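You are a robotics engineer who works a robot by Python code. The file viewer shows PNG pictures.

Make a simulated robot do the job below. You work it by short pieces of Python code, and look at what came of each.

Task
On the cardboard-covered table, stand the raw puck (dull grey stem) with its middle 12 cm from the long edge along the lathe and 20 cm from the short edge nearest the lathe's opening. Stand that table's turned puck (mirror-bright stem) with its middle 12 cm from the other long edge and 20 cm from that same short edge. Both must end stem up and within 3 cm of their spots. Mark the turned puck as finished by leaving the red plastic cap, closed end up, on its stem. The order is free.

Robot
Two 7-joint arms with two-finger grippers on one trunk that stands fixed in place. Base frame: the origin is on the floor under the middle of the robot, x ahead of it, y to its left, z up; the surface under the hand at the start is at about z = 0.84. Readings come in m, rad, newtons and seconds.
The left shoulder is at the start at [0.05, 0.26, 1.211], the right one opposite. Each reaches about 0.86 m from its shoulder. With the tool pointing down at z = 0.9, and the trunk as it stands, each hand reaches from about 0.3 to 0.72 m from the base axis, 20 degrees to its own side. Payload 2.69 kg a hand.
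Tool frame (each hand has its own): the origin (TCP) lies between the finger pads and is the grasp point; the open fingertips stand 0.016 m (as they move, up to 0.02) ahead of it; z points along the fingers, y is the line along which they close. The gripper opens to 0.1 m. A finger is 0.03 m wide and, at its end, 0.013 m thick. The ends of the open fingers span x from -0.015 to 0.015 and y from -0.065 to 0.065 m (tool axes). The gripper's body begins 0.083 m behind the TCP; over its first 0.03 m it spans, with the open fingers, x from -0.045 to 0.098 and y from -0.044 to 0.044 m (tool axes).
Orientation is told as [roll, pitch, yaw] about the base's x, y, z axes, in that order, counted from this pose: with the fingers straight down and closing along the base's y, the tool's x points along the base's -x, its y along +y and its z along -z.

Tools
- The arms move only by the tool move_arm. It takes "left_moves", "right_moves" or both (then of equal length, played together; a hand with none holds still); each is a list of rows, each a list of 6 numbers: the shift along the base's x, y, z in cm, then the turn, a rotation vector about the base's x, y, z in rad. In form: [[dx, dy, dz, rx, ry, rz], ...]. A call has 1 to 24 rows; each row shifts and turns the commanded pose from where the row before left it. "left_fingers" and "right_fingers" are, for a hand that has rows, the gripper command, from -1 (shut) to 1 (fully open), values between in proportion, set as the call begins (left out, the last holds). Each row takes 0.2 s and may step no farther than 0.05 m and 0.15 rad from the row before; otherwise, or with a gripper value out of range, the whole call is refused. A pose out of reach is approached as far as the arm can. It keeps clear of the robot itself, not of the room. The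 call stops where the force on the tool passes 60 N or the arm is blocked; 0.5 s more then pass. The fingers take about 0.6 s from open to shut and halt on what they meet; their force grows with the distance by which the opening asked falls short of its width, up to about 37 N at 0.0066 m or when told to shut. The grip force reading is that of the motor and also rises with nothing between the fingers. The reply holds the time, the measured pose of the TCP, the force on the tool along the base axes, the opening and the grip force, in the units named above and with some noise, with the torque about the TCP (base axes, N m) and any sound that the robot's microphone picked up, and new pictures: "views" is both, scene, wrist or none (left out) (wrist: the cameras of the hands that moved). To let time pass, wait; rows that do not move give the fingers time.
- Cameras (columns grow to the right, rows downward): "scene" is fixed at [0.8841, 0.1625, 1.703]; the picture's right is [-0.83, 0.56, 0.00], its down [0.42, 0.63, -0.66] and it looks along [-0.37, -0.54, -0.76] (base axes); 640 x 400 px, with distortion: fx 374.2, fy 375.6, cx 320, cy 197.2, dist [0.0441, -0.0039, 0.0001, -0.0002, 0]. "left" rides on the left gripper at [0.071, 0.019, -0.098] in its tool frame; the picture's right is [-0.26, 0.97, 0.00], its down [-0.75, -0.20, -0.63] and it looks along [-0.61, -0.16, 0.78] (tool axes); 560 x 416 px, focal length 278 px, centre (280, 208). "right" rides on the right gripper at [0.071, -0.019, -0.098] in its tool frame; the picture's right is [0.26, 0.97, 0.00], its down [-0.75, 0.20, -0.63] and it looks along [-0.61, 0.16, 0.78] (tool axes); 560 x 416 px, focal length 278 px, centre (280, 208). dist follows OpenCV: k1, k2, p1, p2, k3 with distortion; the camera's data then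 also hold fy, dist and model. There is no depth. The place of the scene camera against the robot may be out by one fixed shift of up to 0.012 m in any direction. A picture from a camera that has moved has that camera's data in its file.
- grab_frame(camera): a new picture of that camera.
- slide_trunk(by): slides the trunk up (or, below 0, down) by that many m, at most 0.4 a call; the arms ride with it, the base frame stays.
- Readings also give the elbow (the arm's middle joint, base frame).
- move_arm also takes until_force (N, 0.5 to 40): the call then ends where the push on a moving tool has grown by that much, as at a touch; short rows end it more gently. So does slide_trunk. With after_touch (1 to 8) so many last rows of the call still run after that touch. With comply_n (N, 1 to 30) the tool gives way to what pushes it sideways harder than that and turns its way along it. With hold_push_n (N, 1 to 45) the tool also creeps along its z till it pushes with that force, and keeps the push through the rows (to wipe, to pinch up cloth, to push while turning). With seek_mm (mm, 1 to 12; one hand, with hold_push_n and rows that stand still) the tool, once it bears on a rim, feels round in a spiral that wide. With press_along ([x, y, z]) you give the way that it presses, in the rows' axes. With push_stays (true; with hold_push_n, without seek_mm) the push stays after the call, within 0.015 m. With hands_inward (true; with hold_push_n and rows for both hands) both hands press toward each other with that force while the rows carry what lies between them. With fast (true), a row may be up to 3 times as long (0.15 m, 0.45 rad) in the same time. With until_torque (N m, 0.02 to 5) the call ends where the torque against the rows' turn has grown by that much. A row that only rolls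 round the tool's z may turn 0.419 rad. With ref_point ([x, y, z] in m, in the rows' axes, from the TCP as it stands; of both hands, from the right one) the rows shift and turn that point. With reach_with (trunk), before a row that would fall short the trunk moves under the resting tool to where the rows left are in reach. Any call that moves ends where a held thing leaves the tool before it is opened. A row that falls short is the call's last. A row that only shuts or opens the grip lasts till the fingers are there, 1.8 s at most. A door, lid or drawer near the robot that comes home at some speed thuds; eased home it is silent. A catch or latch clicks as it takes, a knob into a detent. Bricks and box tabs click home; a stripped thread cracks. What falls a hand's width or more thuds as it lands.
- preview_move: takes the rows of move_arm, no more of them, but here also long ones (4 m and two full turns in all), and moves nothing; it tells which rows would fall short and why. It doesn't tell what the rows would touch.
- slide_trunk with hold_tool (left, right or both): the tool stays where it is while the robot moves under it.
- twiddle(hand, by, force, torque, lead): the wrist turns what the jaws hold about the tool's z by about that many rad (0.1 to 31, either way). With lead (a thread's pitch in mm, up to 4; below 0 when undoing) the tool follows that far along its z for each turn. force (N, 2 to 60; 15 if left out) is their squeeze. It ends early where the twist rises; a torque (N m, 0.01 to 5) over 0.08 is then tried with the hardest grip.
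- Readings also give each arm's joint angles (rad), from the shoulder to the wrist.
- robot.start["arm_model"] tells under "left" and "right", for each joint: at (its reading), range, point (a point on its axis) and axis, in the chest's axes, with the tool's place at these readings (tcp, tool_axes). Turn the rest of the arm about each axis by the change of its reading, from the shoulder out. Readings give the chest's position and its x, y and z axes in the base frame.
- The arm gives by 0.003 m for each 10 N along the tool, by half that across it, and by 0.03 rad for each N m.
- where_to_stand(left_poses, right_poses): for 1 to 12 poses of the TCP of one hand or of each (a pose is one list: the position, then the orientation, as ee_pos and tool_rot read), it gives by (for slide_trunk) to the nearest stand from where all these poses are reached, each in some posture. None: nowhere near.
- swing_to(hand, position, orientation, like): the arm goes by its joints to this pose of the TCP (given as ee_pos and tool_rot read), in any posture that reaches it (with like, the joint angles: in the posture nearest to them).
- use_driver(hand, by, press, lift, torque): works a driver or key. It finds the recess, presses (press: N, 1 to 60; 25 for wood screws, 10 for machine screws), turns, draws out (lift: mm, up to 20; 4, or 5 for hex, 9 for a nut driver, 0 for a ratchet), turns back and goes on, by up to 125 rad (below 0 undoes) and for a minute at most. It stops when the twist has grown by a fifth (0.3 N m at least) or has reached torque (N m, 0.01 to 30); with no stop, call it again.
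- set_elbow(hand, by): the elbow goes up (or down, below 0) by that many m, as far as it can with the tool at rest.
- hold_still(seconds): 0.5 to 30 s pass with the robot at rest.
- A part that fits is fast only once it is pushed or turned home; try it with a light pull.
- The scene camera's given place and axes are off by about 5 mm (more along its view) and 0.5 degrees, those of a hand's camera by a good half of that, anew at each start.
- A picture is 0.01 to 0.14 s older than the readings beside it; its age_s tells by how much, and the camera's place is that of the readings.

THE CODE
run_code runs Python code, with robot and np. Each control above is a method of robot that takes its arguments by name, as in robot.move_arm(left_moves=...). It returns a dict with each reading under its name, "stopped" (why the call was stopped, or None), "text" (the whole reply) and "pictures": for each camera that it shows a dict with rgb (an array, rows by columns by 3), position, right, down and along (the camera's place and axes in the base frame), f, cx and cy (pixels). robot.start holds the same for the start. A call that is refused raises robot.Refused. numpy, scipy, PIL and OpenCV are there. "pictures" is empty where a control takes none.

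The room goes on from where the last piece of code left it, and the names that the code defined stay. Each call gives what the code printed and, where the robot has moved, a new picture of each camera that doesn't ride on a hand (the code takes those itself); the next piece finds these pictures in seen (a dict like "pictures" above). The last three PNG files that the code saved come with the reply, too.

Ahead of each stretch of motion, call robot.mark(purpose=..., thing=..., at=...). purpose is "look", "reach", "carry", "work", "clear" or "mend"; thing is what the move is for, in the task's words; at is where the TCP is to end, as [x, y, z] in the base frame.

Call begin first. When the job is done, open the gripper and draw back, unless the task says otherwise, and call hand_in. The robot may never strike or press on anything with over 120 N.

Request:
begin()

```text
The code runs in /workdir/runs/start0.
time_s: 0.0
left_ee_pos: [0.4405, -0.0619, 1.1364]
left_tool_rot: [0.001, 0.001, 0.0]
left_ft_force: [-0.7, -0.6, 0.1]
left_torque: [0.01, 0.03, 0.01]
left_gripper_width: 0.1002
left_gripper_force: 0.1
left_joint angles: [1.974, 0.021, -1.672, 1.4, -1.159, 1.553, -1.785]
left_elbow: [0.3561, 0.246, 1.3388]
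right_ee_pos: [0.2878, -0.4264, 1.1533]
right_tool_rot: [0.0, -0.001, -0.001]
right_ft_force: [0.8, -0.9, -1.1]
right_torque: [0.01, -0.01, -0.01]
right_gripper_width: 0.1002
right_gripper_force: 0.1
right_joint angles: [0.644, 1.861, -0.248, 2.222, -1.131, 1.747, -2.58]
right_elbow: [0.0111, -0.5788, 1.2959]
trunk travel left (down, up): [-0.269, 0.053]
chest position: [0.0004, -0.0004, 1.2119]
chest axes: [[1.0, 0.0, 0.0], [0.0, 1.0, 0.0], [0.0, 0.0, 1.0]]
at 0 s; pictures: scene
```

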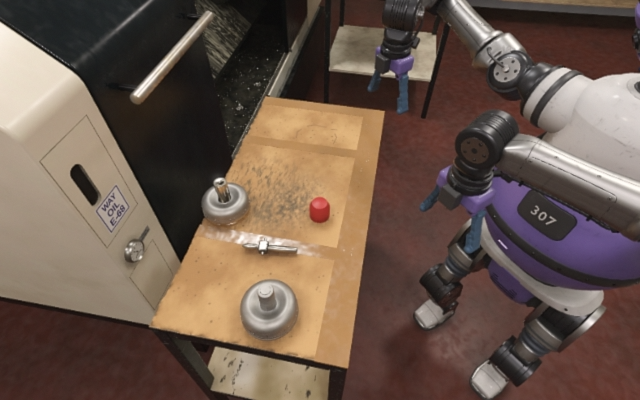

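```python
from PIL import Image
import cv2
print(robot.start.keys())
print({k:v for k,v in robot.start.items() if k not in('pictures',)})
P={}
for c in ['scene','left','right']:
    r=robot.grab_frame(camera=c)
    p=r['pictures'][c];P[c]=p
    print(c,{k:v for k,v in p.items() if k!='rgb'})
Image.fromarray(P['scene']['rgb']).crop((130,70,410,390)).resize((1120,1280),Image.LANCZOS).save('s.png')
Image.fromarray(P['left']['rgb']).resize((1120,832),Image.LANCZOS).save('l.png')
Image.fromarray(P['right']['rgb']).resize((1120,832),Image.LANCZOS).save('r.png')
```

```text
dict_keys(['stopped', 'text', 'time_s', 'left_ee_pos', 'left_tool_rot', 'left_ft_force', 'left_torque', 'left_gripper_width', 'left_gripper_force', 'left_joint angles', 'left_elbow', 'right_ee_pos', 'right_tool_rot', 'right_ft_force', 'right_torque', 'right_gripper_width', 'right_gripper_force', 'right_joint angles', 'right_elbow', 'trunk travel left (down, up)', 'chest position', 'chest axes', 'pictures', 'arm_model'])
{'stopped': None, 'text': 'time_s: 0.0\nleft_ee_pos: [0.4405, -0.0619, 1.1364]\nleft_tool_rot: [0.001, 0.001, 0.0]\nleft_ft_force: [-0.7, -0.6, 0.1]\nleft_torque: [0.01, 0.03, 0.01]\nleft_gripper_width: 0.1002\nleft_gripper_force: 0.1\nleft_joint angles: [1.974, 0.021, -1.672, 1.4, -1.159, 1.553, -1.785]\nleft_elbow: [0.3561, 0.246, 1.3388]\nright_ee_pos: [0.2878, -0.4264, 1.1533]\nright_tool_rot: [0.0, -0.001, -0.001]\nright_ft_force: [0.8, -0.9, -1.1]\nright_torque: [0.01, -0.01, -0.01]\nright_gripper_width: 0.1002\nright_gripper_force: 0.1\nright_joint angles: [0.644, 1.861, -0.248, 2.222, -1.131, 1.747, -2.58]\nright_elbow: [0.0111, -0.5788, 1.2959]\ntrunk travel left (down, up): [-0.269, 0.053]\nchest position: [0.0004, -0.0004, 1.2119]\nchest axes: [[1.0, 0.0, 0.0], [0.0, 1.0, 0.0], [0.0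, 0.0, 1.0]]', 'time_s': 0.0, 'left_ee_pos': [0.4405, -0.0619, 1.1364], 'left_tool_rot': [0.001, 0.001, 0.0], 'left_ft_force': [-0.7, -0.6, 0.1], 'left_torque': [0.01, 0.03, 0.01], 'left_gripper_width': 0.1002, 'left_gripper_force': 0.1, 'left_joint angles': [1.974, 0.021, -1.672, 1.4, -1.159, 1.553, -1.785], 'left_elbow': [0.3561, 0.246, 1.3388], 'right_ee_pos': [0.2878, -0.4264, 1.1533], 'right_tool_rot': [0.0, -0.001, -0.001], 'right_ft_force': [0.8, -0.9, -1.1], 'right_torque': [0.01, -0.01, -0.01], 'right_gripper_width': 0.1002, 'right_gripper_force': 0.1, 'right_joint angles': [0.644, 1.861, -0.248, 2.222, -1.131, 1.747, -2.58], 'right_elbow': [0.0111, -0.5788, 1.2959], 'trunk travel left (down, up)': [-0.269, 0.053], 'chest position': [0.0004, -0.0004, 1.2119], 'chest axes': [[1.0, 0.0, 0.0], [0.0, 1.0, 0.0], [0.0, 0.0, 1.0]], 'arm_model': {'left': {'at': [1.97432, 0.02042, -1.67255, 1.4001, -1.15803, 1.55264, -1.78495], 'range': [[-1.15192, 2.96706], [-0.40143, 2.56563], [-2.56563, 2.56563], [0.03491, 2.51327], [-2.86234, 2.86234], [-2.00713, 2.00713], [-3.00197, 3.00197]], 'point': [[0.05, 0.1914, 0.0], [0.05, 0.26, 0.0], [0.141, 0.262, 0.0389], [0.3546, 0.2468, 0.1278], [0.3944, 0.1506, 0.1341], [0.4409, -0.062, 0.1302], [0.441, -0.062, 0.0752]], 'axis': [[0.0, -1.0, 0.0], [-0.3927, 0.0, 0.9197], [-0.9195, -0.0203, -0.3926], [0.3887, 0.1016, -0.9157], [-0.2138, 0.9767, 0.0176], [0.9769, 0.2138, 0.0004], [-0.0005, 0.0004, 1.0]], 'slides': [False, False, False, False, False, False, False], 'tcp': [0.441, -0.062, -0.0748], 'tool_axes': [[-1.0, -0.0013, -0.0005], [-0.0013, 1.0, -0.0004], [0.0005, -0.0004, -1.0]]}, 'right': {'at': [0.64403, 1.86017, -0.24819, 2.22128, -1.13062, 1.7469, -2.57977], 'range': [[-1.15192, 2.96706], [-0.40143, 2.56563], [-2.56563, 2.56563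], [0.03491, 2.51327], [-2.86234, 2.86234], [-2.00713, 2.00713], [-3.00197, 3.00197]], 'point': [[0.05, -0.1914, 0.0], [0.05, -0.26, 0.0], [0.033, -0.3549, 0.0226], [0.0118, -0.5777, 0.0832], [0.1055, -0.5401, 0.1095], [0.2868, -0.4259, 0.1476], [0.2868, -0.426, 0.0926]], 'axis': [[0.0, -1.0, 0.0], [-0.7997, 0.0, -0.6004], [-0.1713, -0.9584, 0.2282], [-0.3614, 0.2766, 0.8905], [0.8331, 0.5246, 0.1752], [-0.5327, 0.8463, -0.0005], [0.0003, -0.0004, -1.0]], 'slides': [False, False, False, False, False, False, False], 'tcp': [0.2868, -0.426, -0.0574], 'tool_axes': [[-1.0, 0.0, -0.0003], [0.0, 1.0, -0.0004], [0.0003, -0.0004, -1.0]]}}}
scene {'position': array([0.8841, 0.1625, 1.703 ]), 'right': array([-0.83  ,  0.5577,  0.    ]), 'down': array([ 0.4211,  0.6268, -0.6555]), 'along': array([-0.3656, -0.5441, -0.7552]), 'f': 374.2, 'cx': 320.0, 'cy': 197.2, 'fy': 375.6, 'dist': array([ 0.0441, -0.0039,  0.0001, -0.0002,  0.    ]), 'model': 'radial', 'age_s': 0.083}
left {'position': array([ 0.3686, -0.0436,  1.2343]), 'right': array([ 0.2573,  0.9663, -0.0016]), 'down': array([ 0.751 , -0.199 ,  0.6296]), 'along': array([ 0.6081, -0.1632, -0.7769]), 'f': 277.7, 'cx': 280.0, 'cy': 208.0, 'age_s': 0.069}
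right {'position': array([ 0.2154, -0.445 ,  1.2536]), 'right': array([-2.586e-01,  9.660e-01, -5.000e-04]), 'down': array([0.7501, 0.2011, 0.63  ]), 'along': array([ 0.6087,  0.1626, -0.7765]), 'f': 277.7, 'cx': 280.0, 'cy': 208.0, 'age_s': 0.078}
at 0 s; pictures: s.png, l.png, r.png
```

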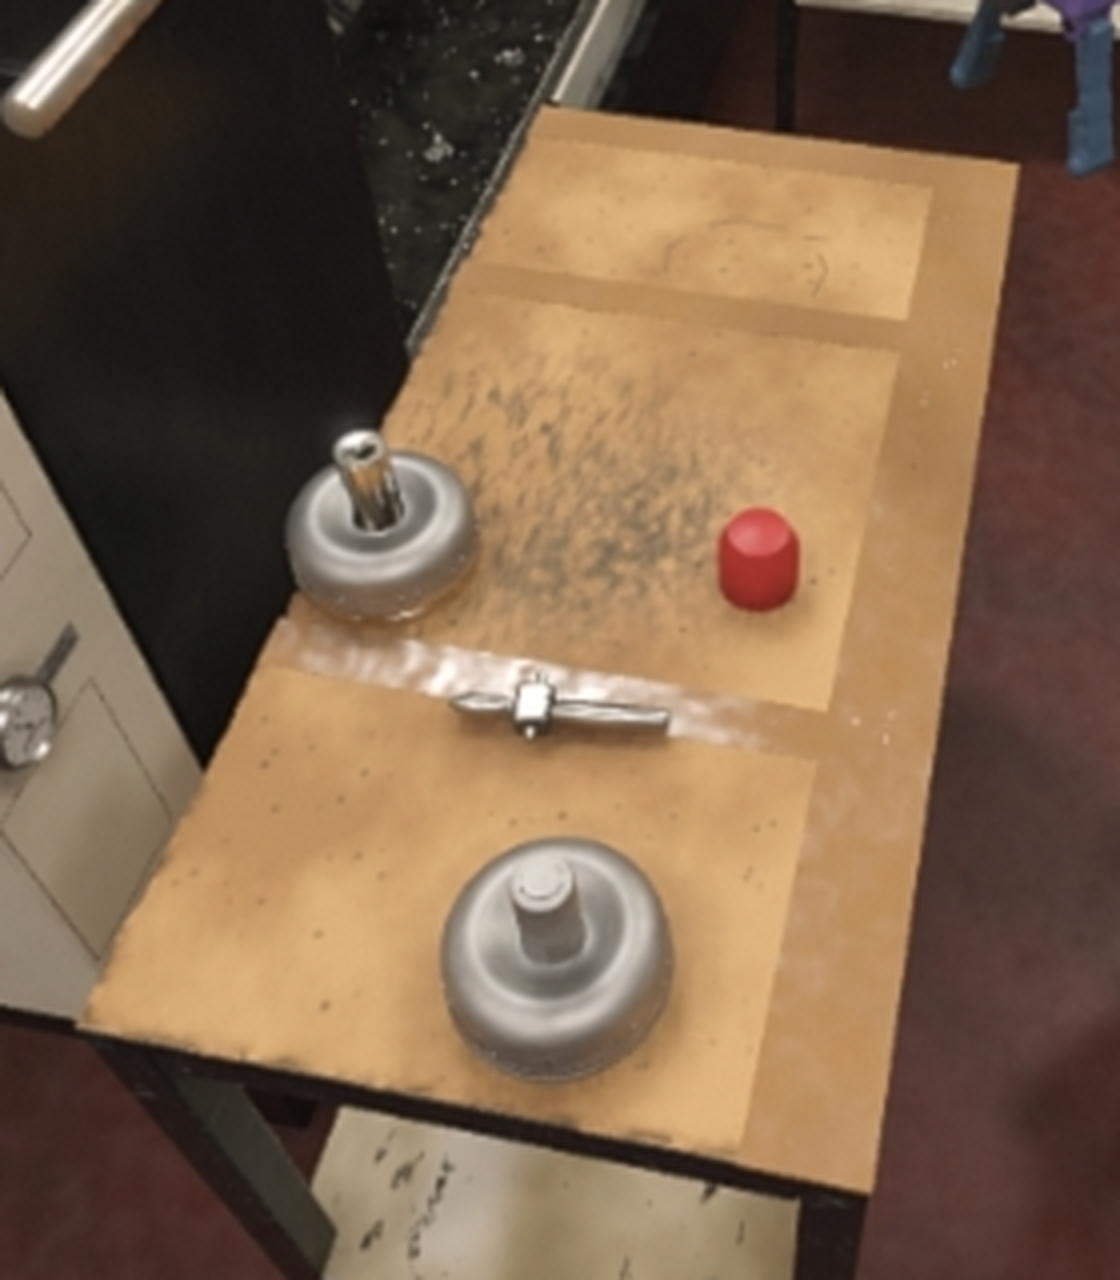

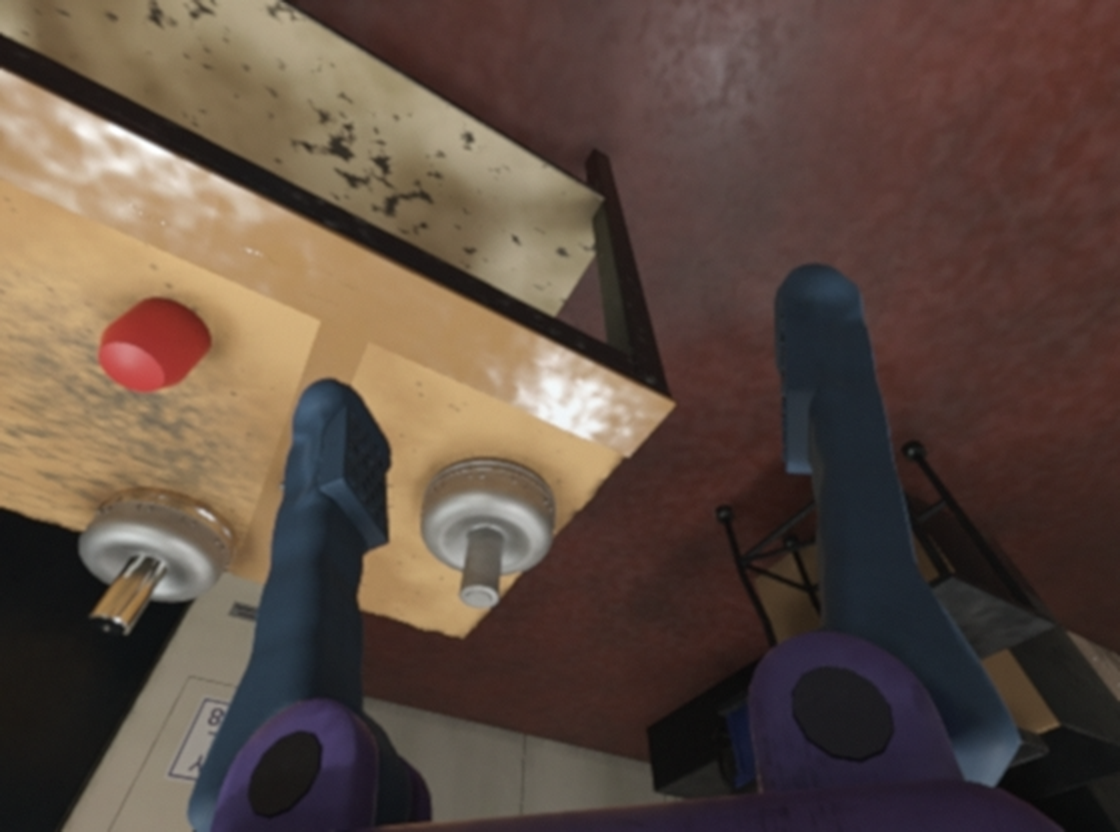

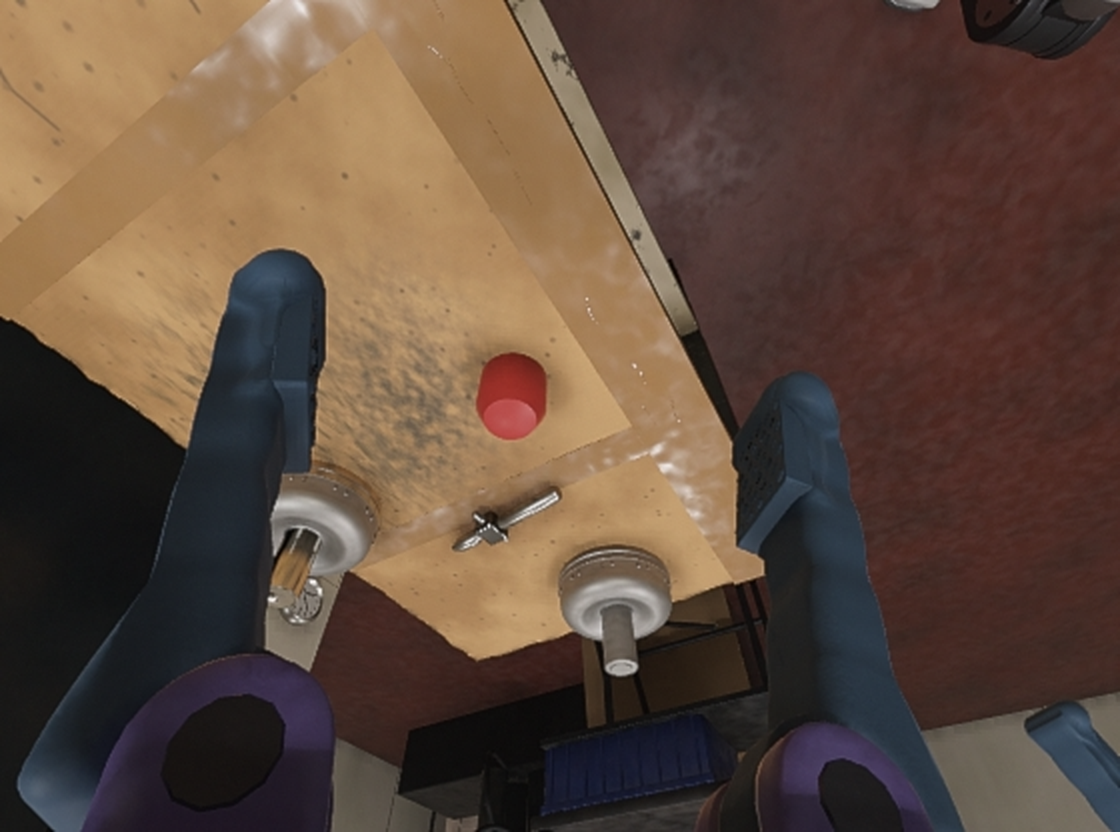

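```python
def ray(p,u,v):
    if 'dist' in p:
        K=np.array([[p['f'],0,p['cx']],[0,p['fy'],p['cy']],[0,0,1]])
        x,y=cv2.undistortPoints(np.array([[[u,v]]],float),K,np.array(p['dist']))[0,0]
    else: x,y=(u-p['cx'])/p['f'],(v-p['cy'])/p['f']
    d=x*p['right']+y*p['down']+p['along']
    return np.array(p['position']),d/np.linalg.norm(d)
def proj(p,X):
    X=np.atleast_2d(X)-p['position']
    x=X@p['right']/(X@p['along']);y=X@p['down']/(X@p['along'])
    if 'dist' in p:
        k1,k2,p1,p2,k3=p['dist'];r2=x*x+y*y;s=1+k1*r2+k2*r2*r2
        x,y=x*s+2*p1*x*y+p2*(r2+2*x*x),y*s+p1*(r2+2*y*y)+2*p2*x*y
    return np.c_[p['cx']+p['f']*x,p['cy']+p.get('fy',p['f'])*y]
def tri(rays):
    A=np.zeros((3,3));b=np.zeros(3)
    for o,d in rays:
        M=np.eye(3)-np.outer(d,d);A+=M;b+=M@o
    X=np.linalg.solve(A,b)
    return X,[round(float(np.linalg.norm(np.cross(X-o,d))),4) for o,d in rays]
def onz(r,z):
    o,d=r;return o+d*(z-o[2])/d[2]
S=lambda X,Y:ray(P['scene'],130+X/4-.5,70+Y/4-.5)
L=lambda X,Y:ray(P['left'],X/2-.5,Y/2-.5)
R=lambda X,Y:ray(P['right'],X/2-.5,Y/2-.5)
np.set_printoptions(precision=4,suppress=True)
pts={'C':[S(872,1193),L(675,404)],'D':[S(78,1023),L(464,637),R(477,659)],
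't1':[S(828,710),L(320,321),R(631,427)],'t2':[S(815,762),L(367,343),R(651,456)],'t3':[S(738,1152),L(628,457),R(733,583)],'t4':[S(897,351),R(373,30)],
'captop':[S(757,532),L(132,366),R(510,418)],'rawtop':[S(541,882),L(479,596),R(621,667)],'turntop':[S(359,448),L(109,625)]}
for k,v in pts.items():
    print(k,*tri(v), tri(v[1:]) if len(v)==3 else '')
for k,v in dict(A=(543,104),B=(1020,164),C=(872,1193),D=(78,1023)).items(): print(k,onz(S(*v),.84))
Image.fromarray(P['scene']['rgb']).resize((1600,1000),Image.LANCZOS).save('s.png')
```

```text
C [ 0.6897 -0.0218  0.8382] [0.002, 0.002] 
D [ 1.0187 -0.3565  0.8374] [0.0015, 0.0029, 0.0034] (array([ 1.0273, -0.3579,  0.8332]), [0.0021, 0.0021])
t1 [ 0.5313 -0.2872  0.8409] [0.0033, 0.0003, 0.0032] (array([ 0.5334, -0.2889,  0.8392]), [0.0011, 0.0011])
t2 [ 0.5606 -0.2579  0.8427] [0.0025, 0.0023, 0.002] (array([ 0.5593, -0.259 ,  0.845 ]), [0.0014, 0.0014])
t3 [ 0.7405 -0.0778  0.842 ] [0.0016, 0.0015, 0.0026] (array([ 0.7453, -0.0769,  0.8382]), [0.0011, 0.0011])
t4 [ 0.2732 -0.5468  0.8386] [0.0025, 0.0025] 
captop [ 0.5076 -0.4084  0.8937] [0.0025, 0.0005, 0.0027] (array([ 0.5093, -0.4102,  0.8924]), [0.0011, 0.0011])
rawtop [ 0.7704 -0.2263  0.9524] [0.0023, 0.0016, 0.0035] (array([ 0.7723, -0.2274,  0.952 ]), [0.0024, 0.0024])
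turntop [ 0.7201 -0.5747  0.9558] [0.0014, 0.0014] 
A [ 0.3496 -1.0227  0.84  ]
B [ 0.0202 -0.6835  0.84  ]
C [ 0.6897 -0.0195  0.84  ]
D [ 1.0168 -0.3547  0.84  ]
at 0 s; pictures: s.png
```

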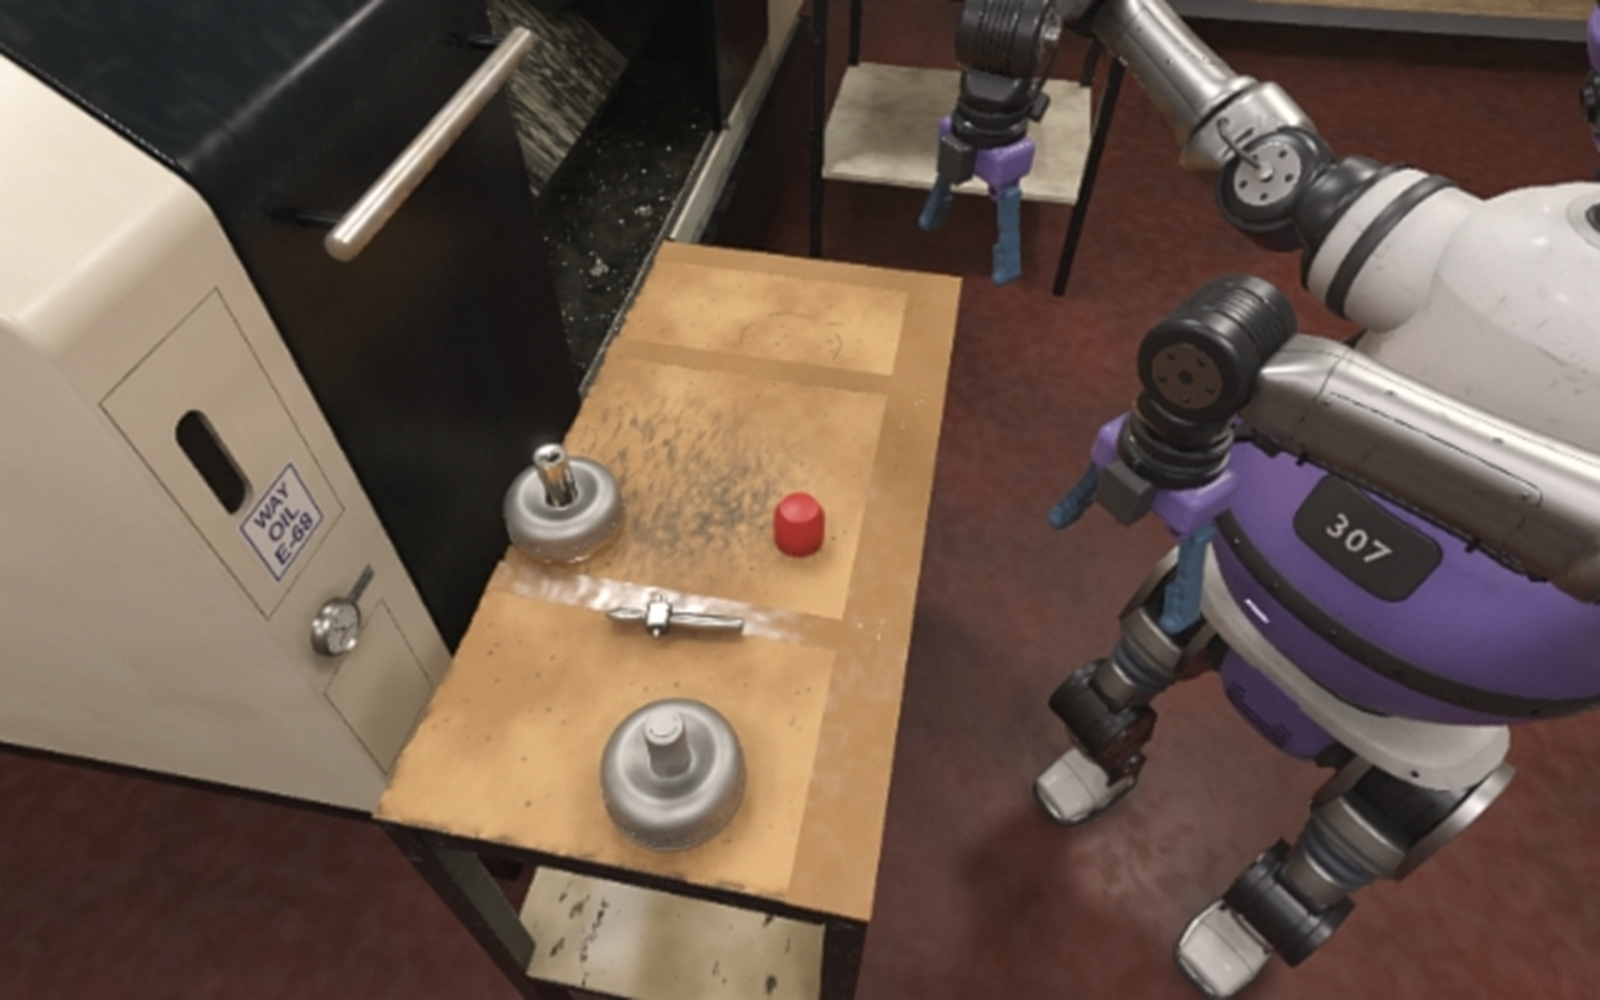

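```python
def avg(c,n=6):
    fs=[robot.grab_frame(camera=c)['pictures'][c] for _ in range(n)]
    p=dict(fs[-1]);p['rgb']=np.mean([f['rgb'].astype(float) for f in fs],0).round().astype(np.uint8)
    for k in('position','right','down','along'): p[k]=np.mean([f[k] for f in fs],0)
    return p
P0={c:avg(c) for c in P}
def crop(p,u,v,h,s):
    return Image.fromarray(p['rgb']).crop((u-h,v-h,u+h,v+h)).resize((2*h*s,2*h*s),Image.BICUBIC)
W=Image.new('RGB',(1440,1440))
items=[('scene',269,308),('scene',225,200),('scene',319,210),('left',244,266),('left',78,280),('left',78,172),('right',308,305),('right',158,268),('right',256,198)]
for i,(c,u,v) in enumerate(items): W.paste(crop(P0[c],u,v,40,6),((i%3)*480,(i//3)*480))
W.save('z.png')
S2=lambda X,Y:ray(P['scene'],X/2.5-.5,Y/2.5-.5)
A,B,C,D=[onz(S(*v),.84) for v in [(543,104),(1020,164),(872,1193),(78,1023)]]
u=(C-B+D-A);u/=np.linalg.norm(u);v=np.array([u[1],-u[0],0])
print(u,v,(A-B)@v,(D-C)@v,(A-B)@u,(D-C)@u,(C-B)@u)
for n,rs in dict(gauge=[S2(337,630),R(300,600)],label=[S2(277,580),L(168,776)],label2=[S2(322,515),L(204,698)],label3=[S2(292,462),L(168,776)],pan=[S2(343,508),L(189,677)]).items():
    X,e=tri(rs);print(n,X,e,'beyond table edge',(X-A)@v)
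for off in(0.0,0.03,0.06):
  for n,(X,Y) in dict(h1=(275,213),h2=(450,40),doorcorner=(180,165)).items():
    o,d=S2(X,Y);t=((A+off*v-o)@v)/(d@v);print(off,n,o+t*d)
```

```text
[ 0.7083  0.7059 -0.    ] [ 0.7059 -0.7083  0.    ] 0.47282687804651335 0.4684153001484001 -0.006081538510778051 -0.004883049616039182 0.9429259276798687
gauge [ 0.9941 -0.6211  0.7968] [0.0048, 0.0048] beyond table edge 0.17042879052652213
label [ 0.9805 -0.6302  0.9648] [0.058, 0.058] beyond table edge 0.1672677214779819
label2 [ 0.9504 -0.6712  0.9117] [0.0017, 0.0017] beyond table edge 0.17506000852294593
label3 [ 0.948  -0.6649  1.0005] [0.0012, 0.0012] beyond table edge 0.16891889281781183
pan [ 0.93   -0.6896  0.892 ] [0.0016, 0.0016] beyond table edge 0.17372261527639024
0.0 h1 [ 0.8643 -0.5098  1.3386]
0.0 h2 [ 0.6699 -0.7035  1.3373]
0.0 doorcorner [ 0.9005 -0.4738  1.4019]
0.03 h1 [ 0.863  -0.5535  1.315 ]
0.03 h2 [ 0.656  -0.7597  1.3135]
0.03 doorcorner [ 0.9015 -0.5151  1.3824]
0.06 h1 [ 0.8617 -0.5971  1.2914]
0.06 h2 [ 0.6421 -0.8159  1.2898]
0.06 doorcorner [ 0.9026 -0.5564  1.3628]
at 0 s; pictures: z.png
```

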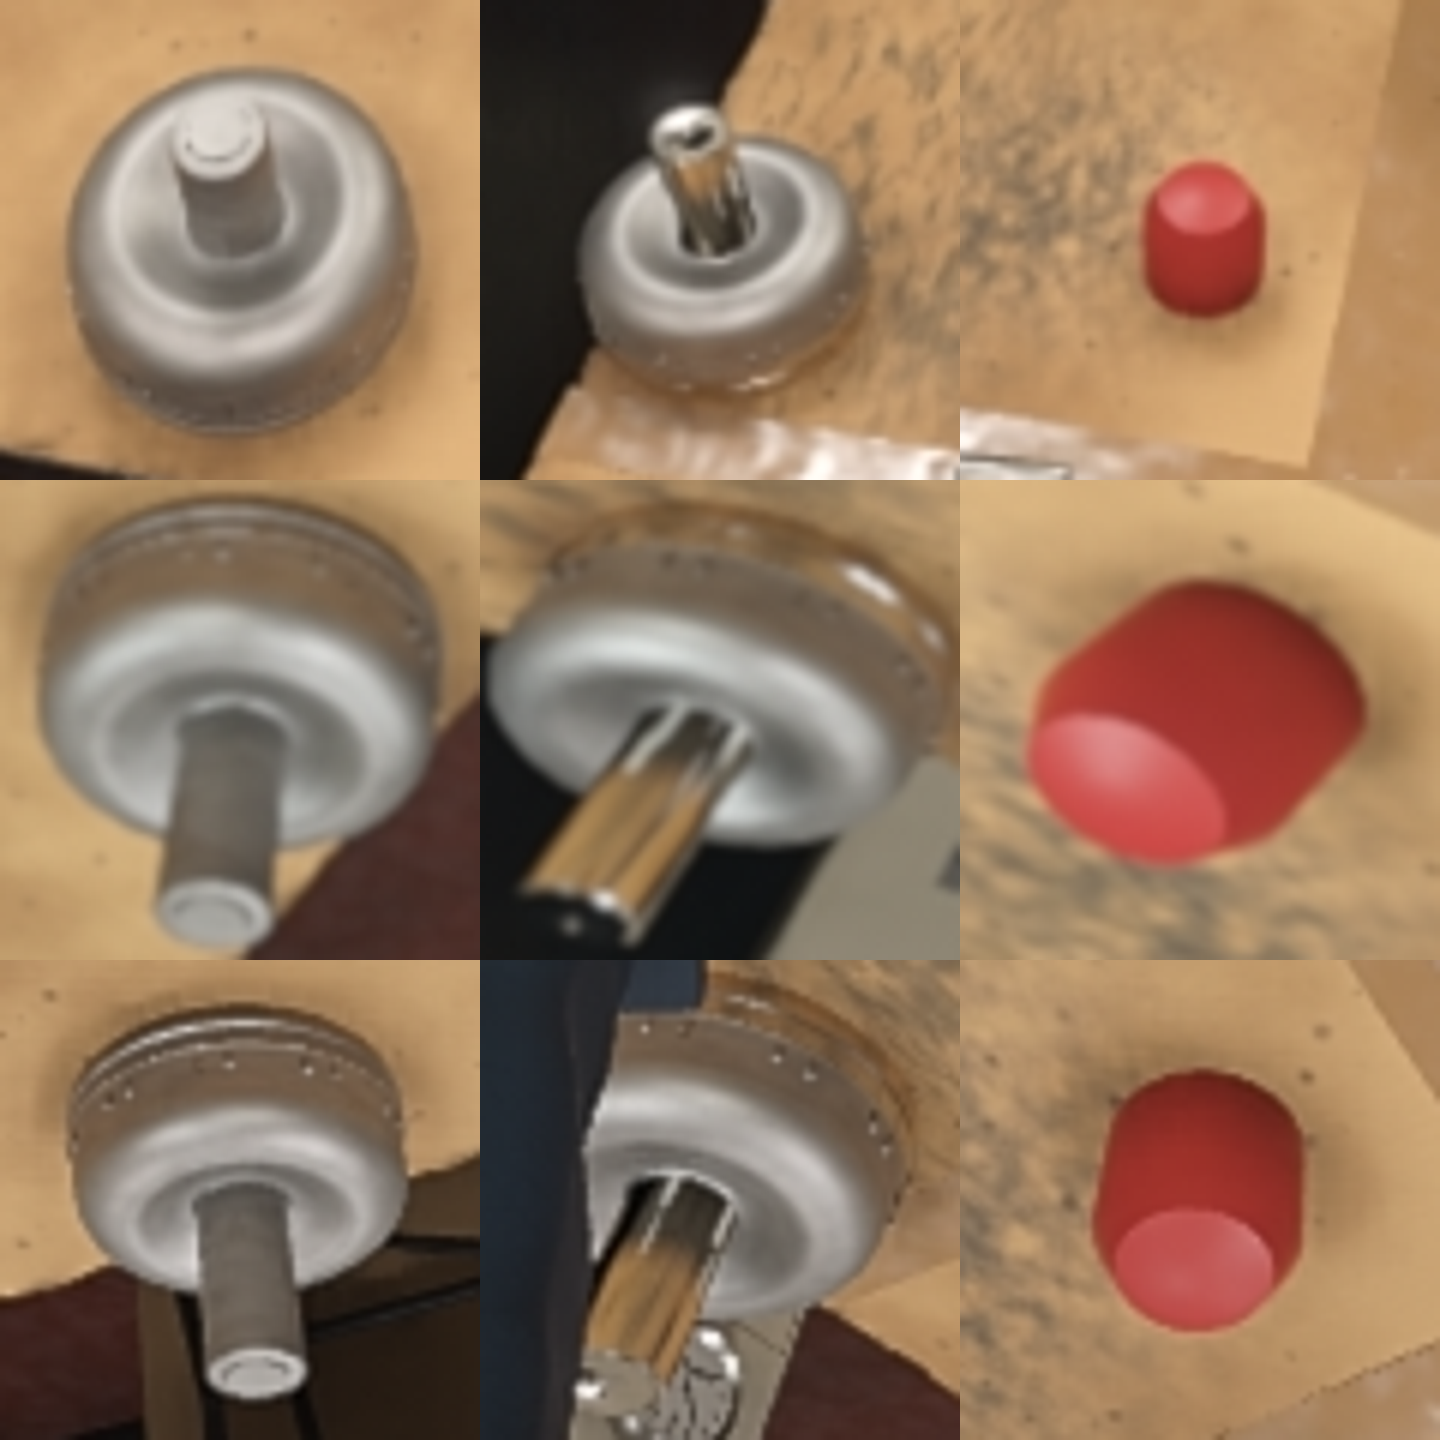

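```python
from scipy.spatial.transform import Rotation as Ro, Slerp
def Z(i,X,Y):
    c,uu,vv=items[i];return ray(P0[c],uu-40+(X-(i%3)*480)/6-.5,vv-40+(Y-(i//3)*480)/6-.5)
print('raw base',tri([Z(0,236,218),Z(3,232,733),Z(6,243,1203)]))
print('raw crest',tri([Z(0,227,208),Z(3,232,738),Z(6,243,1208)]))
print('raw top',tri([Z(0,217,137),Z(3,215,914),Z(6,257,1372)]))
print('tur top',tri([Z(1,688,130),Z(4,575,918),Z(7,618,1385)]))
print('cap top',tri([Z(2,1203,198),Z(5,1127,790),Z(8,1194,1270)]))
Traw=A+.2*u-.12*v;Ttur=B+.2*u+.12*v;print(Traw,Ttur)
R0=np.diag([-1.,1,-1])
def ori(az,tilt):
    # fingers lean outward toward azimuth az, camera on the outer/upper side
    return Ro.from_euler('z',az,degrees=True)*Ro.from_euler('y',-tilt,degrees=True)*Ro.from_euler('z',180,degrees=True)
M=robot.start['arm_model']['right']
def fk(q,chest=np.array([0,0,1.2119])):
    Rm=np.eye(3);t=np.zeros(3);pts=[]
    for i in range(7):
        a=np.array(M['axis'][i]);p=np.array(M['point'][i]);pts.append(Rm@p+t+chest)
        r=Ro.from_rotvec(a/np.linalg.norm(a)*(q[i]-M['at'][i])).as_matrix()
        t=t+Rm@(p-r@p);Rm=Rm@r
    return Rm@np.array(M['tcp'])+t+chest,Rm@np.array(M['tool_axes']).T,pts
for name,p,az in [('raw',[.771,-.227,.93],3),('tur',[.72,-.575,.93],-25),('Traw',[*Traw[:2],.93],-50),('Ttur',[*Ttur[:2],.93],-45)]:
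    for tilt in(30,35,40,45,50):
        e=ori(az,tilt).as_euler('xyz')
        r=robot.where_to_stand(right_poses=[list(p)+list(e),[p[0],p[1],p[2]+.08]+list(e)])
        w=np.array(p)-.205*ori(az,tilt).apply([0,0,-1])
        print(name,tilt,round(np.linalg.norm(w-[.05,-.26,1.212]),3),r['text'])
```

```text
raw base (array([ 0.7701, -0.2265,  0.8854]), [0.0025, 0.0018, 0.0025])
raw crest (array([ 0.7708, -0.2278,  0.8878]), [0.0005, 0.002, 0.0017])
raw top (array([ 0.7709, -0.2256,  0.9527]), [0.0023, 0.0015, 0.0032])
tur top (array([ 0.7205, -0.5761,  0.9576]), [0.001, 0.0023, 0.0025])
cap top (array([ 0.5077, -0.4078,  0.895 ]), [0.0031, 0.0005, 0.0031])
[ 0.4066 -0.7965  0.84  ] [ 0.2466 -0.6273  0.84  ]
raw 30 0.628 by: None
raw 35 0.615 by: 0.0
raw 40 0.603 by: -0.1
raw 45 0.593 by: -0.1
raw 50 0.584 by: -0.1
tur 30 0.646 by: None
tur 35 0.633 by: None
tur 40 0.621 by: -0.1
tur 45 0.611 by: -0.1
tur 50 0.602 by: -0.1
Traw 30 0.552 by: 0.0
Traw 35 0.54 by: -0.1
Traw 40 0.528 by: 0.0
Traw 45 0.519 by: 0.0
Traw 50 0.511 by: 0.0
Ttur 30 0.336 by: 0.0
Ttur 35 0.327 by: 0.0
Ttur 40 0.319 by: 0.0
Ttur 45 0.313 by: 0.0
Ttur 50 0.309 by: 0.0
at 0 s; pictures: scene
```

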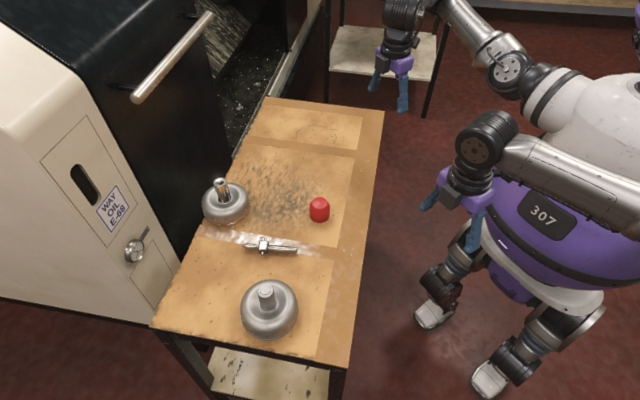

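```python
def rows_from(poses):
    return [list((b[0]-a[0])*100)+list((b[1]*a[1].inv()).as_rotvec()) for a,b in zip(poses[:-1],poses[1:])]
st=robot.start
p0=np.array(st['right_ee_pos'])
for tilt in(45,50,55):
    way=[(p0,ori(180,0)),(np.array([.5,-.36,1.1]),ori(90,tilt/2)),(np.array([.72,-.23,1.0]),ori(0,tilt)),(np.array([.771,-.226,.93]),ori(0,tilt)),(np.array([.771,-.226,1.0]),ori(0,tilt)),
     (np.array([.6,-.49,1.02]),ori(-25,tilt)),(np.array([.407,-.796,1.0]),ori(-50,tilt)),(np.array([.407,-.796,.93]),ori(-50,tilt)),(np.array([.38,-.76,1.0]),ori(-50,tilt)),(np.array([.67,-.55,1.0]),ori(-25,tilt)),(np.array([.7205,-.576,.93]),ori(-25,tilt)),(np.array([.7205,-.576,1.0]),ori(-25,tilt)),(np.array([.45,-.57,1.0]),ori(-40,tilt)),(np.array([.2466,-.627,1.0]),ori(-55,tilt)),(np.array([.2466,-.627,.93]),ori(-55,tilt)),(np.array([.23,-.6,1.02]),ori(-55,tilt)),(np.array([.508,-.408,1.0]),ori(-30,0)),(np.array([.508,-.408,.875]),ori(-30,0)),(np.array([.2466,-.627,1.02]),ori(-50,0)),(np.array([.2466,-.627,.94]),ori(-50,0))]
    print(tilt,robot.preview_move(right_moves=rows_from(way))['text'])
from scipy.optimize import least_squares
def ik(p,o,q0):
    Rt=o.as_matrix()@R0
    def f(q):
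        t,Rm,_=fk(q);return np.r_[(t-p)*10,Ro.from_matrix(Rm@Rt.T).as_rotvec()*2,(q-q0)*.01]
    lo,hi=np.array(M['range']).T
    s=least_squares(f,np.clip(q0,lo+1e-3,hi-1e-3),bounds=(lo,hi));return s.x,np.abs(s.fun[:6]).max()
q=np.array(M['at'])
for a,b in zip(way[:-1],way[1:]):
    sl=Slerp([0,1],Ro.concatenate([a[1],b[1]]))
    for s in np.linspace(0,1,6)[1:]: q,e=ik(a[0]+(b[0]-a[0])*s,sl(s),q)
    print(b[0],q.round(2),round(e,3),fk(q)[2][3])
```

```text
45 every row is in reach
50 right hand would fall short: row 15 (row 15: joint 4 at its end (1 is at the shoulder); short by 0.004 m and 0.0 rad; another posture of the arm reaches the last pose; with reach_with the robot looks for a place from which the rows are in reach)
55 right hand would fall short: row 14, 15, 16 (row 14: joint 2, 5 at its end (1 is at the shoulder); short by 0.048 m and 0.017 rad; another posture of the arm reaches the last pose; with reach_with the robot looks for a place from which the rows are in reach)
[ 0.5  -0.36  1.1 ] [-0.62  2.32  0.3   1.54 -0.4   1.15 -1.58] 0.0 [ 0.2001 -0.4965  1.3874]
[ 0.72 -0.23  1.  ] [-1.15  2.57  0.69  1.59  0.63 -0.51 -1.36] 0.245 [ 0.3155 -0.429   1.3132]
[ 0.771 -0.226  0.93 ] [-1.15  2.57  0.58  1.53  0.5  -0.33 -1.22] 0.744 [ 0.3151 -0.4305  1.3116]
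[ 0.771 -0.226  1.   ] [-1.15  2.57  0.7   1.49  0.72 -0.39 -1.47] 0.525 [ 0.3155 -0.4289  1.3133]
[ 0.6  -0.49  1.02] [-0.9   2.13  0.43  1.8   0.56 -0.77 -1.31] 0.0 [ 0.2048 -0.5345  1.312 ]
[ 0.407 -0.796  1.   ] [-0.72  1.21  0.75  1.58  0.6  -0.85 -2.23] 0.0 [-0.0075 -0.5735  1.1238]
[ 0.407 -0.796  0.93 ] [-0.61  1.2   0.49  1.49  0.46 -0.71 -2.07] 0.0 [-0.0002 -0.5706  1.1102]
[ 0.38 -0.76  1.  ] [-0.78  1.08  0.84  1.77  0.53 -0.95 -2.23] 0.0 [-0.0398 -0.5584  1.1014]
[ 0.67 -0.55  1.  ] [-1.15  2.21  0.58  1.39  0.69 -0.54 -1.48] 0.0 [ 0.2442 -0.5187  1.2801]
[ 0.7205 -0.576   0.93  ] [-1.15  2.57  0.04  1.21  0.3  -0.21 -0.55] 0.339 [ 0.3114 -0.4391  1.3064]
[ 0.7205 -0.576   1.    ] [-1.15  2.57  0.1   1.09  0.83 -0.18 -1.12] 0.038 [ 0.312  -0.438   1.3067]
[ 0.45 -0.57  1.  ] [-0.39  2.14 -0.32  2.13  0.33 -0.88 -0.86] 0.0 [ 0.133  -0.5412  1.3647]
[ 0.2466 -0.627   1.    ] [ 0.03  2.31 -1.16  2.42 -0.08 -0.95 -0.4 ] 0.0 [ 0.0519 -0.5156  1.4217]
[ 0.2466 -0.627   0.93  ] [-0.04  2.05 -1.17  2.31 -0.15 -1.09 -0.43] 0.0 [ 0.0628 -0.5612  1.3476]
[ 0.23 -0.6   1.02] [ 0.09  2.39 -1.21  2.51 -0.09 -0.94 -0.4 ] 0.061 [ 0.0374 -0.4979  1.4411]
[ 0.508 -0.408  1.   ] [-0.81  2.4   0.33  1.6   2.2  -0.99 -2.3 ] 0.0 [ 0.2419 -0.4781  1.3698]
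[ 0.508 -0.408  0.875] [-1.12  2.44  0.35  1.52  2.15 -0.75 -2.28] 0.0 [ 0.2895 -0.4671  1.3071]
[ 0.2466 -0.627   1.02  ] [ 0.17  2.33 -0.94  1.88  2.3  -0.85 -2.69] 0.0 [ 0.0245 -0.5112  1.4253]
[ 0.2466 -0.627   0.94  ] [ 0.04  2.18 -0.95  1.86  2.19 -0.68 -2.61] 0.0 [ 0.0542 -0.5407  1.3866]
at 0 s; pictures: scene
```

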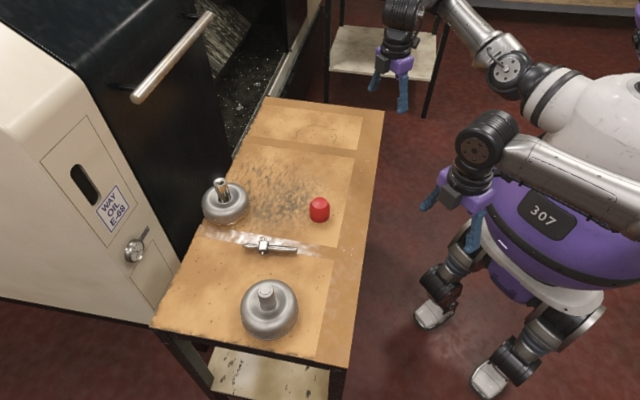

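```python
cur=np.r_[p0,180.,0.]   # commanded x,y,z,azimuth,lean
def plan(wps,step=.035,rstep=.13,rad=.04,n=None,ramp=(.35,.7)):
    W=[cur.copy()]+[np.array(w,float) for w in wps]
    pts=[W[0]]
    for i in range(1,len(W)-1):
        a,b,c=W[i-1:i+2];la=np.linalg.norm((b-a)[:3]);lc=np.linalg.norm((c-b)[:3])
        s=b+(a-b)*min(.5,rad/la);e=b+(c-b)*min(.5,rad/lc)
        pts+=[(1-t)**2*s+2*t*(1-t)*b+t*t*e for t in np.linspace(0,1,15)]
    pts=np.array(pts+[W[-1]]);d=np.diff(pts,axis=0)
    c=np.maximum(np.linalg.norm(d[:,:3],axis=1)/step,np.radians(np.linalg.norm(d[:,3:],axis=1))/rstep)+1e-9
    s=np.r_[0,np.cumsum(c)]
    def wts(n):
        w=np.ones(n)
        for k,f in enumerate(ramp):
            if k<n: w[k]=min(w[k],f);w[-1-k]=min(w[-1-k],f)
        return w
    if n is None:
        n=1
        while wts(n).sum()<s[-1]: n+=1
    w=wts(n);t=np.r_[0,np.cumsum(w)]/w.sum()*s[-1]
    Q=np.array([np.interp(t,s,pts[:,k]) for k in range(5)]).T
    return rows_from([(q[:3],ori(q[3],q[4])) for q in Q]),Q
def show(r):
    print({k:r[k] for k in r if k.startswith('right') or k in('stopped','time_s','chest position')})
    print([l for l in r['text'].split('\n') if not l.startswith(('left_','right_','chest','trunk','time'))])
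def go(wps,kw={},**k):
    global cur,last
    rows,Q=plan(wps,**k)
    pv=robot.preview_move(right_moves=rows)['text'];print(len(rows),pv)
    assert 'every row' in pv
    last=robot.move_arm(right_moves=rows,**kw);cur=Q[-1].copy();show(last);return last
robot.mark(purpose='reach',thing='raw puck',at=[.771,-.226,.928])
r=go([[.716,-.226,.985,0,45]],n=24,ramp=(.5,.85))
p=avg('right',3);P1=p
Image.fromarray(p['rgb']).resize((1120,832),Image.LANCZOS).save('r.png')
print(proj(p,[.771,-.226,.953])*2+1)
```

```text
24 every row is in reach
{'stopped': None, 'time_s': 7.0, 'right_ee_pos': [0.7166, -0.2257, 0.9864], 'right_tool_rot': [-0.002, 0.785, 3.14], 'right_ft_force': [-0.5, 1.0, -0.1], 'right_torque': [0.03, -0.01, 0.01], 'right_gripper_width': 0.1002, 'right_gripper_force': 0.0, 'right_joint angles': [1.419, 0.609, -1.569, 1.374, -2.327, 0.951, 1.019], 'right_elbow': [0.328, -0.4315, 1.1679], "right joints allow a turn about the tool's z of": [2.618, -4.538], 'chest position': [0.0001, 0.0006, 1.2103]}
["right joints allow a turn about the tool's z of: [2.618, -4.538]"]
[[574.5871 226.7813]]
at 7 s; pictures: scene, r.png
```

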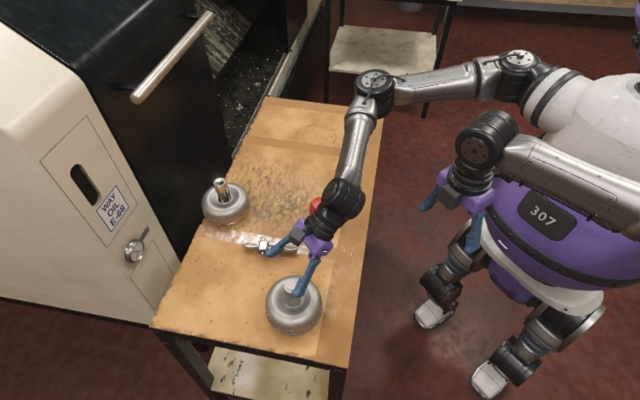

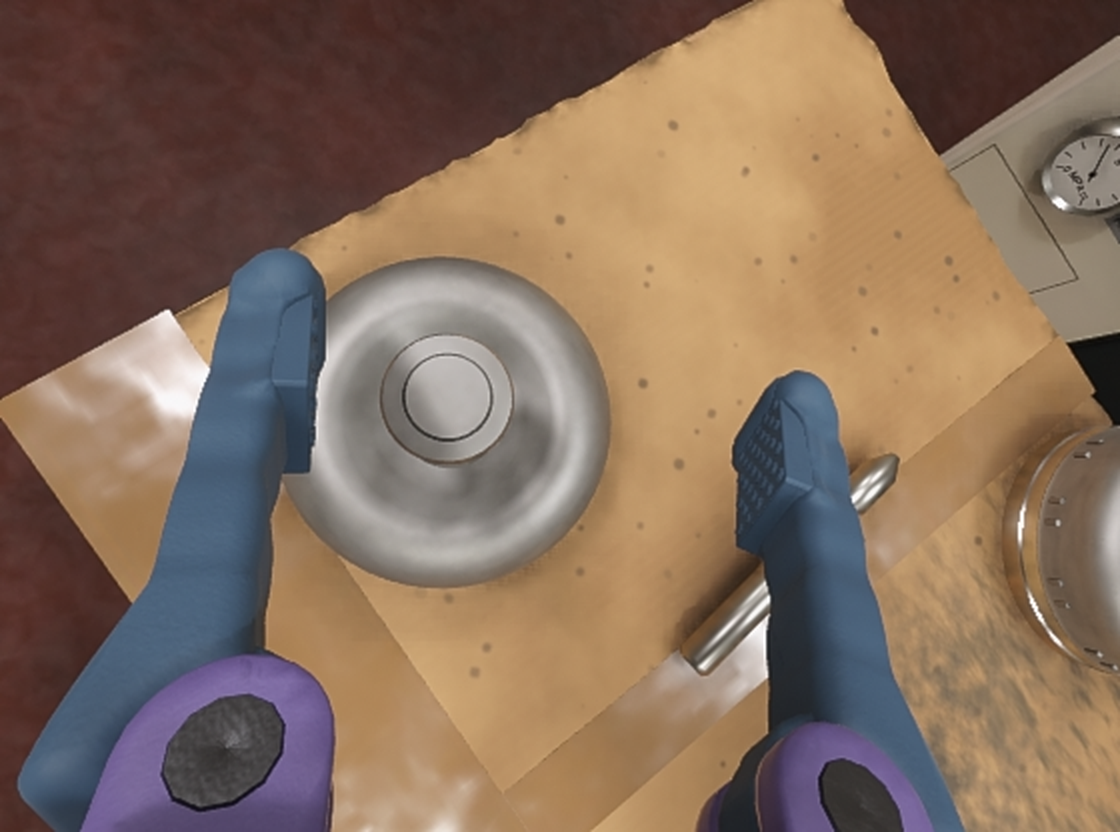

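```python
P1=avg('right',3);PS=avg('scene',3);PL=avg('left',3)
def H(p,X,Y):return ray(p,X/2-.5,Y/2-.5)
print(P1['position'])
print('stem top',onz(H(P1,448,397),.954),'body',onz(H(P1,444,421),.872))
print('dia',np.linalg.norm(onz(H(P1,381,399),.954)-onz(H(P1,515,399),.954)),np.linalg.norm(onz(H(P1,444,256),.872)-onz(H(P1,444,587),.872)))
print('t3',onz(H(P1,170,310),.84),'t2',onz(H(P1,505,793),.84),'C',onz(H(P1,-2,402),.84))
Image.fromarray(P1['rgb']).resize((1120,832),Image.LANCZOS).save('r.png')
Image.fromarray(PL['rgb']).resize((1120,832),Image.LANCZOS).save('l.png')
Image.fromarray(PS['rgb']).crop((130,70,410,390)).resize((1120,1280),Image.LANCZOS).save('s.png')
```

```text
[ 0.696  -0.2068  1.1077]
stem top [ 0.7139 -0.2004  0.954 ] body [ 0.7133 -0.1974  0.872 ]
dia 0.03586586439382698 0.13841035164958557
t3 [ 0.7403 -0.0701  0.84  ] t2 [ 0.5542 -0.2571  0.84  ] C [ 0.6875 -0.017   0.84  ]
at 7 s; pictures: r.png, l.png, s.png
```

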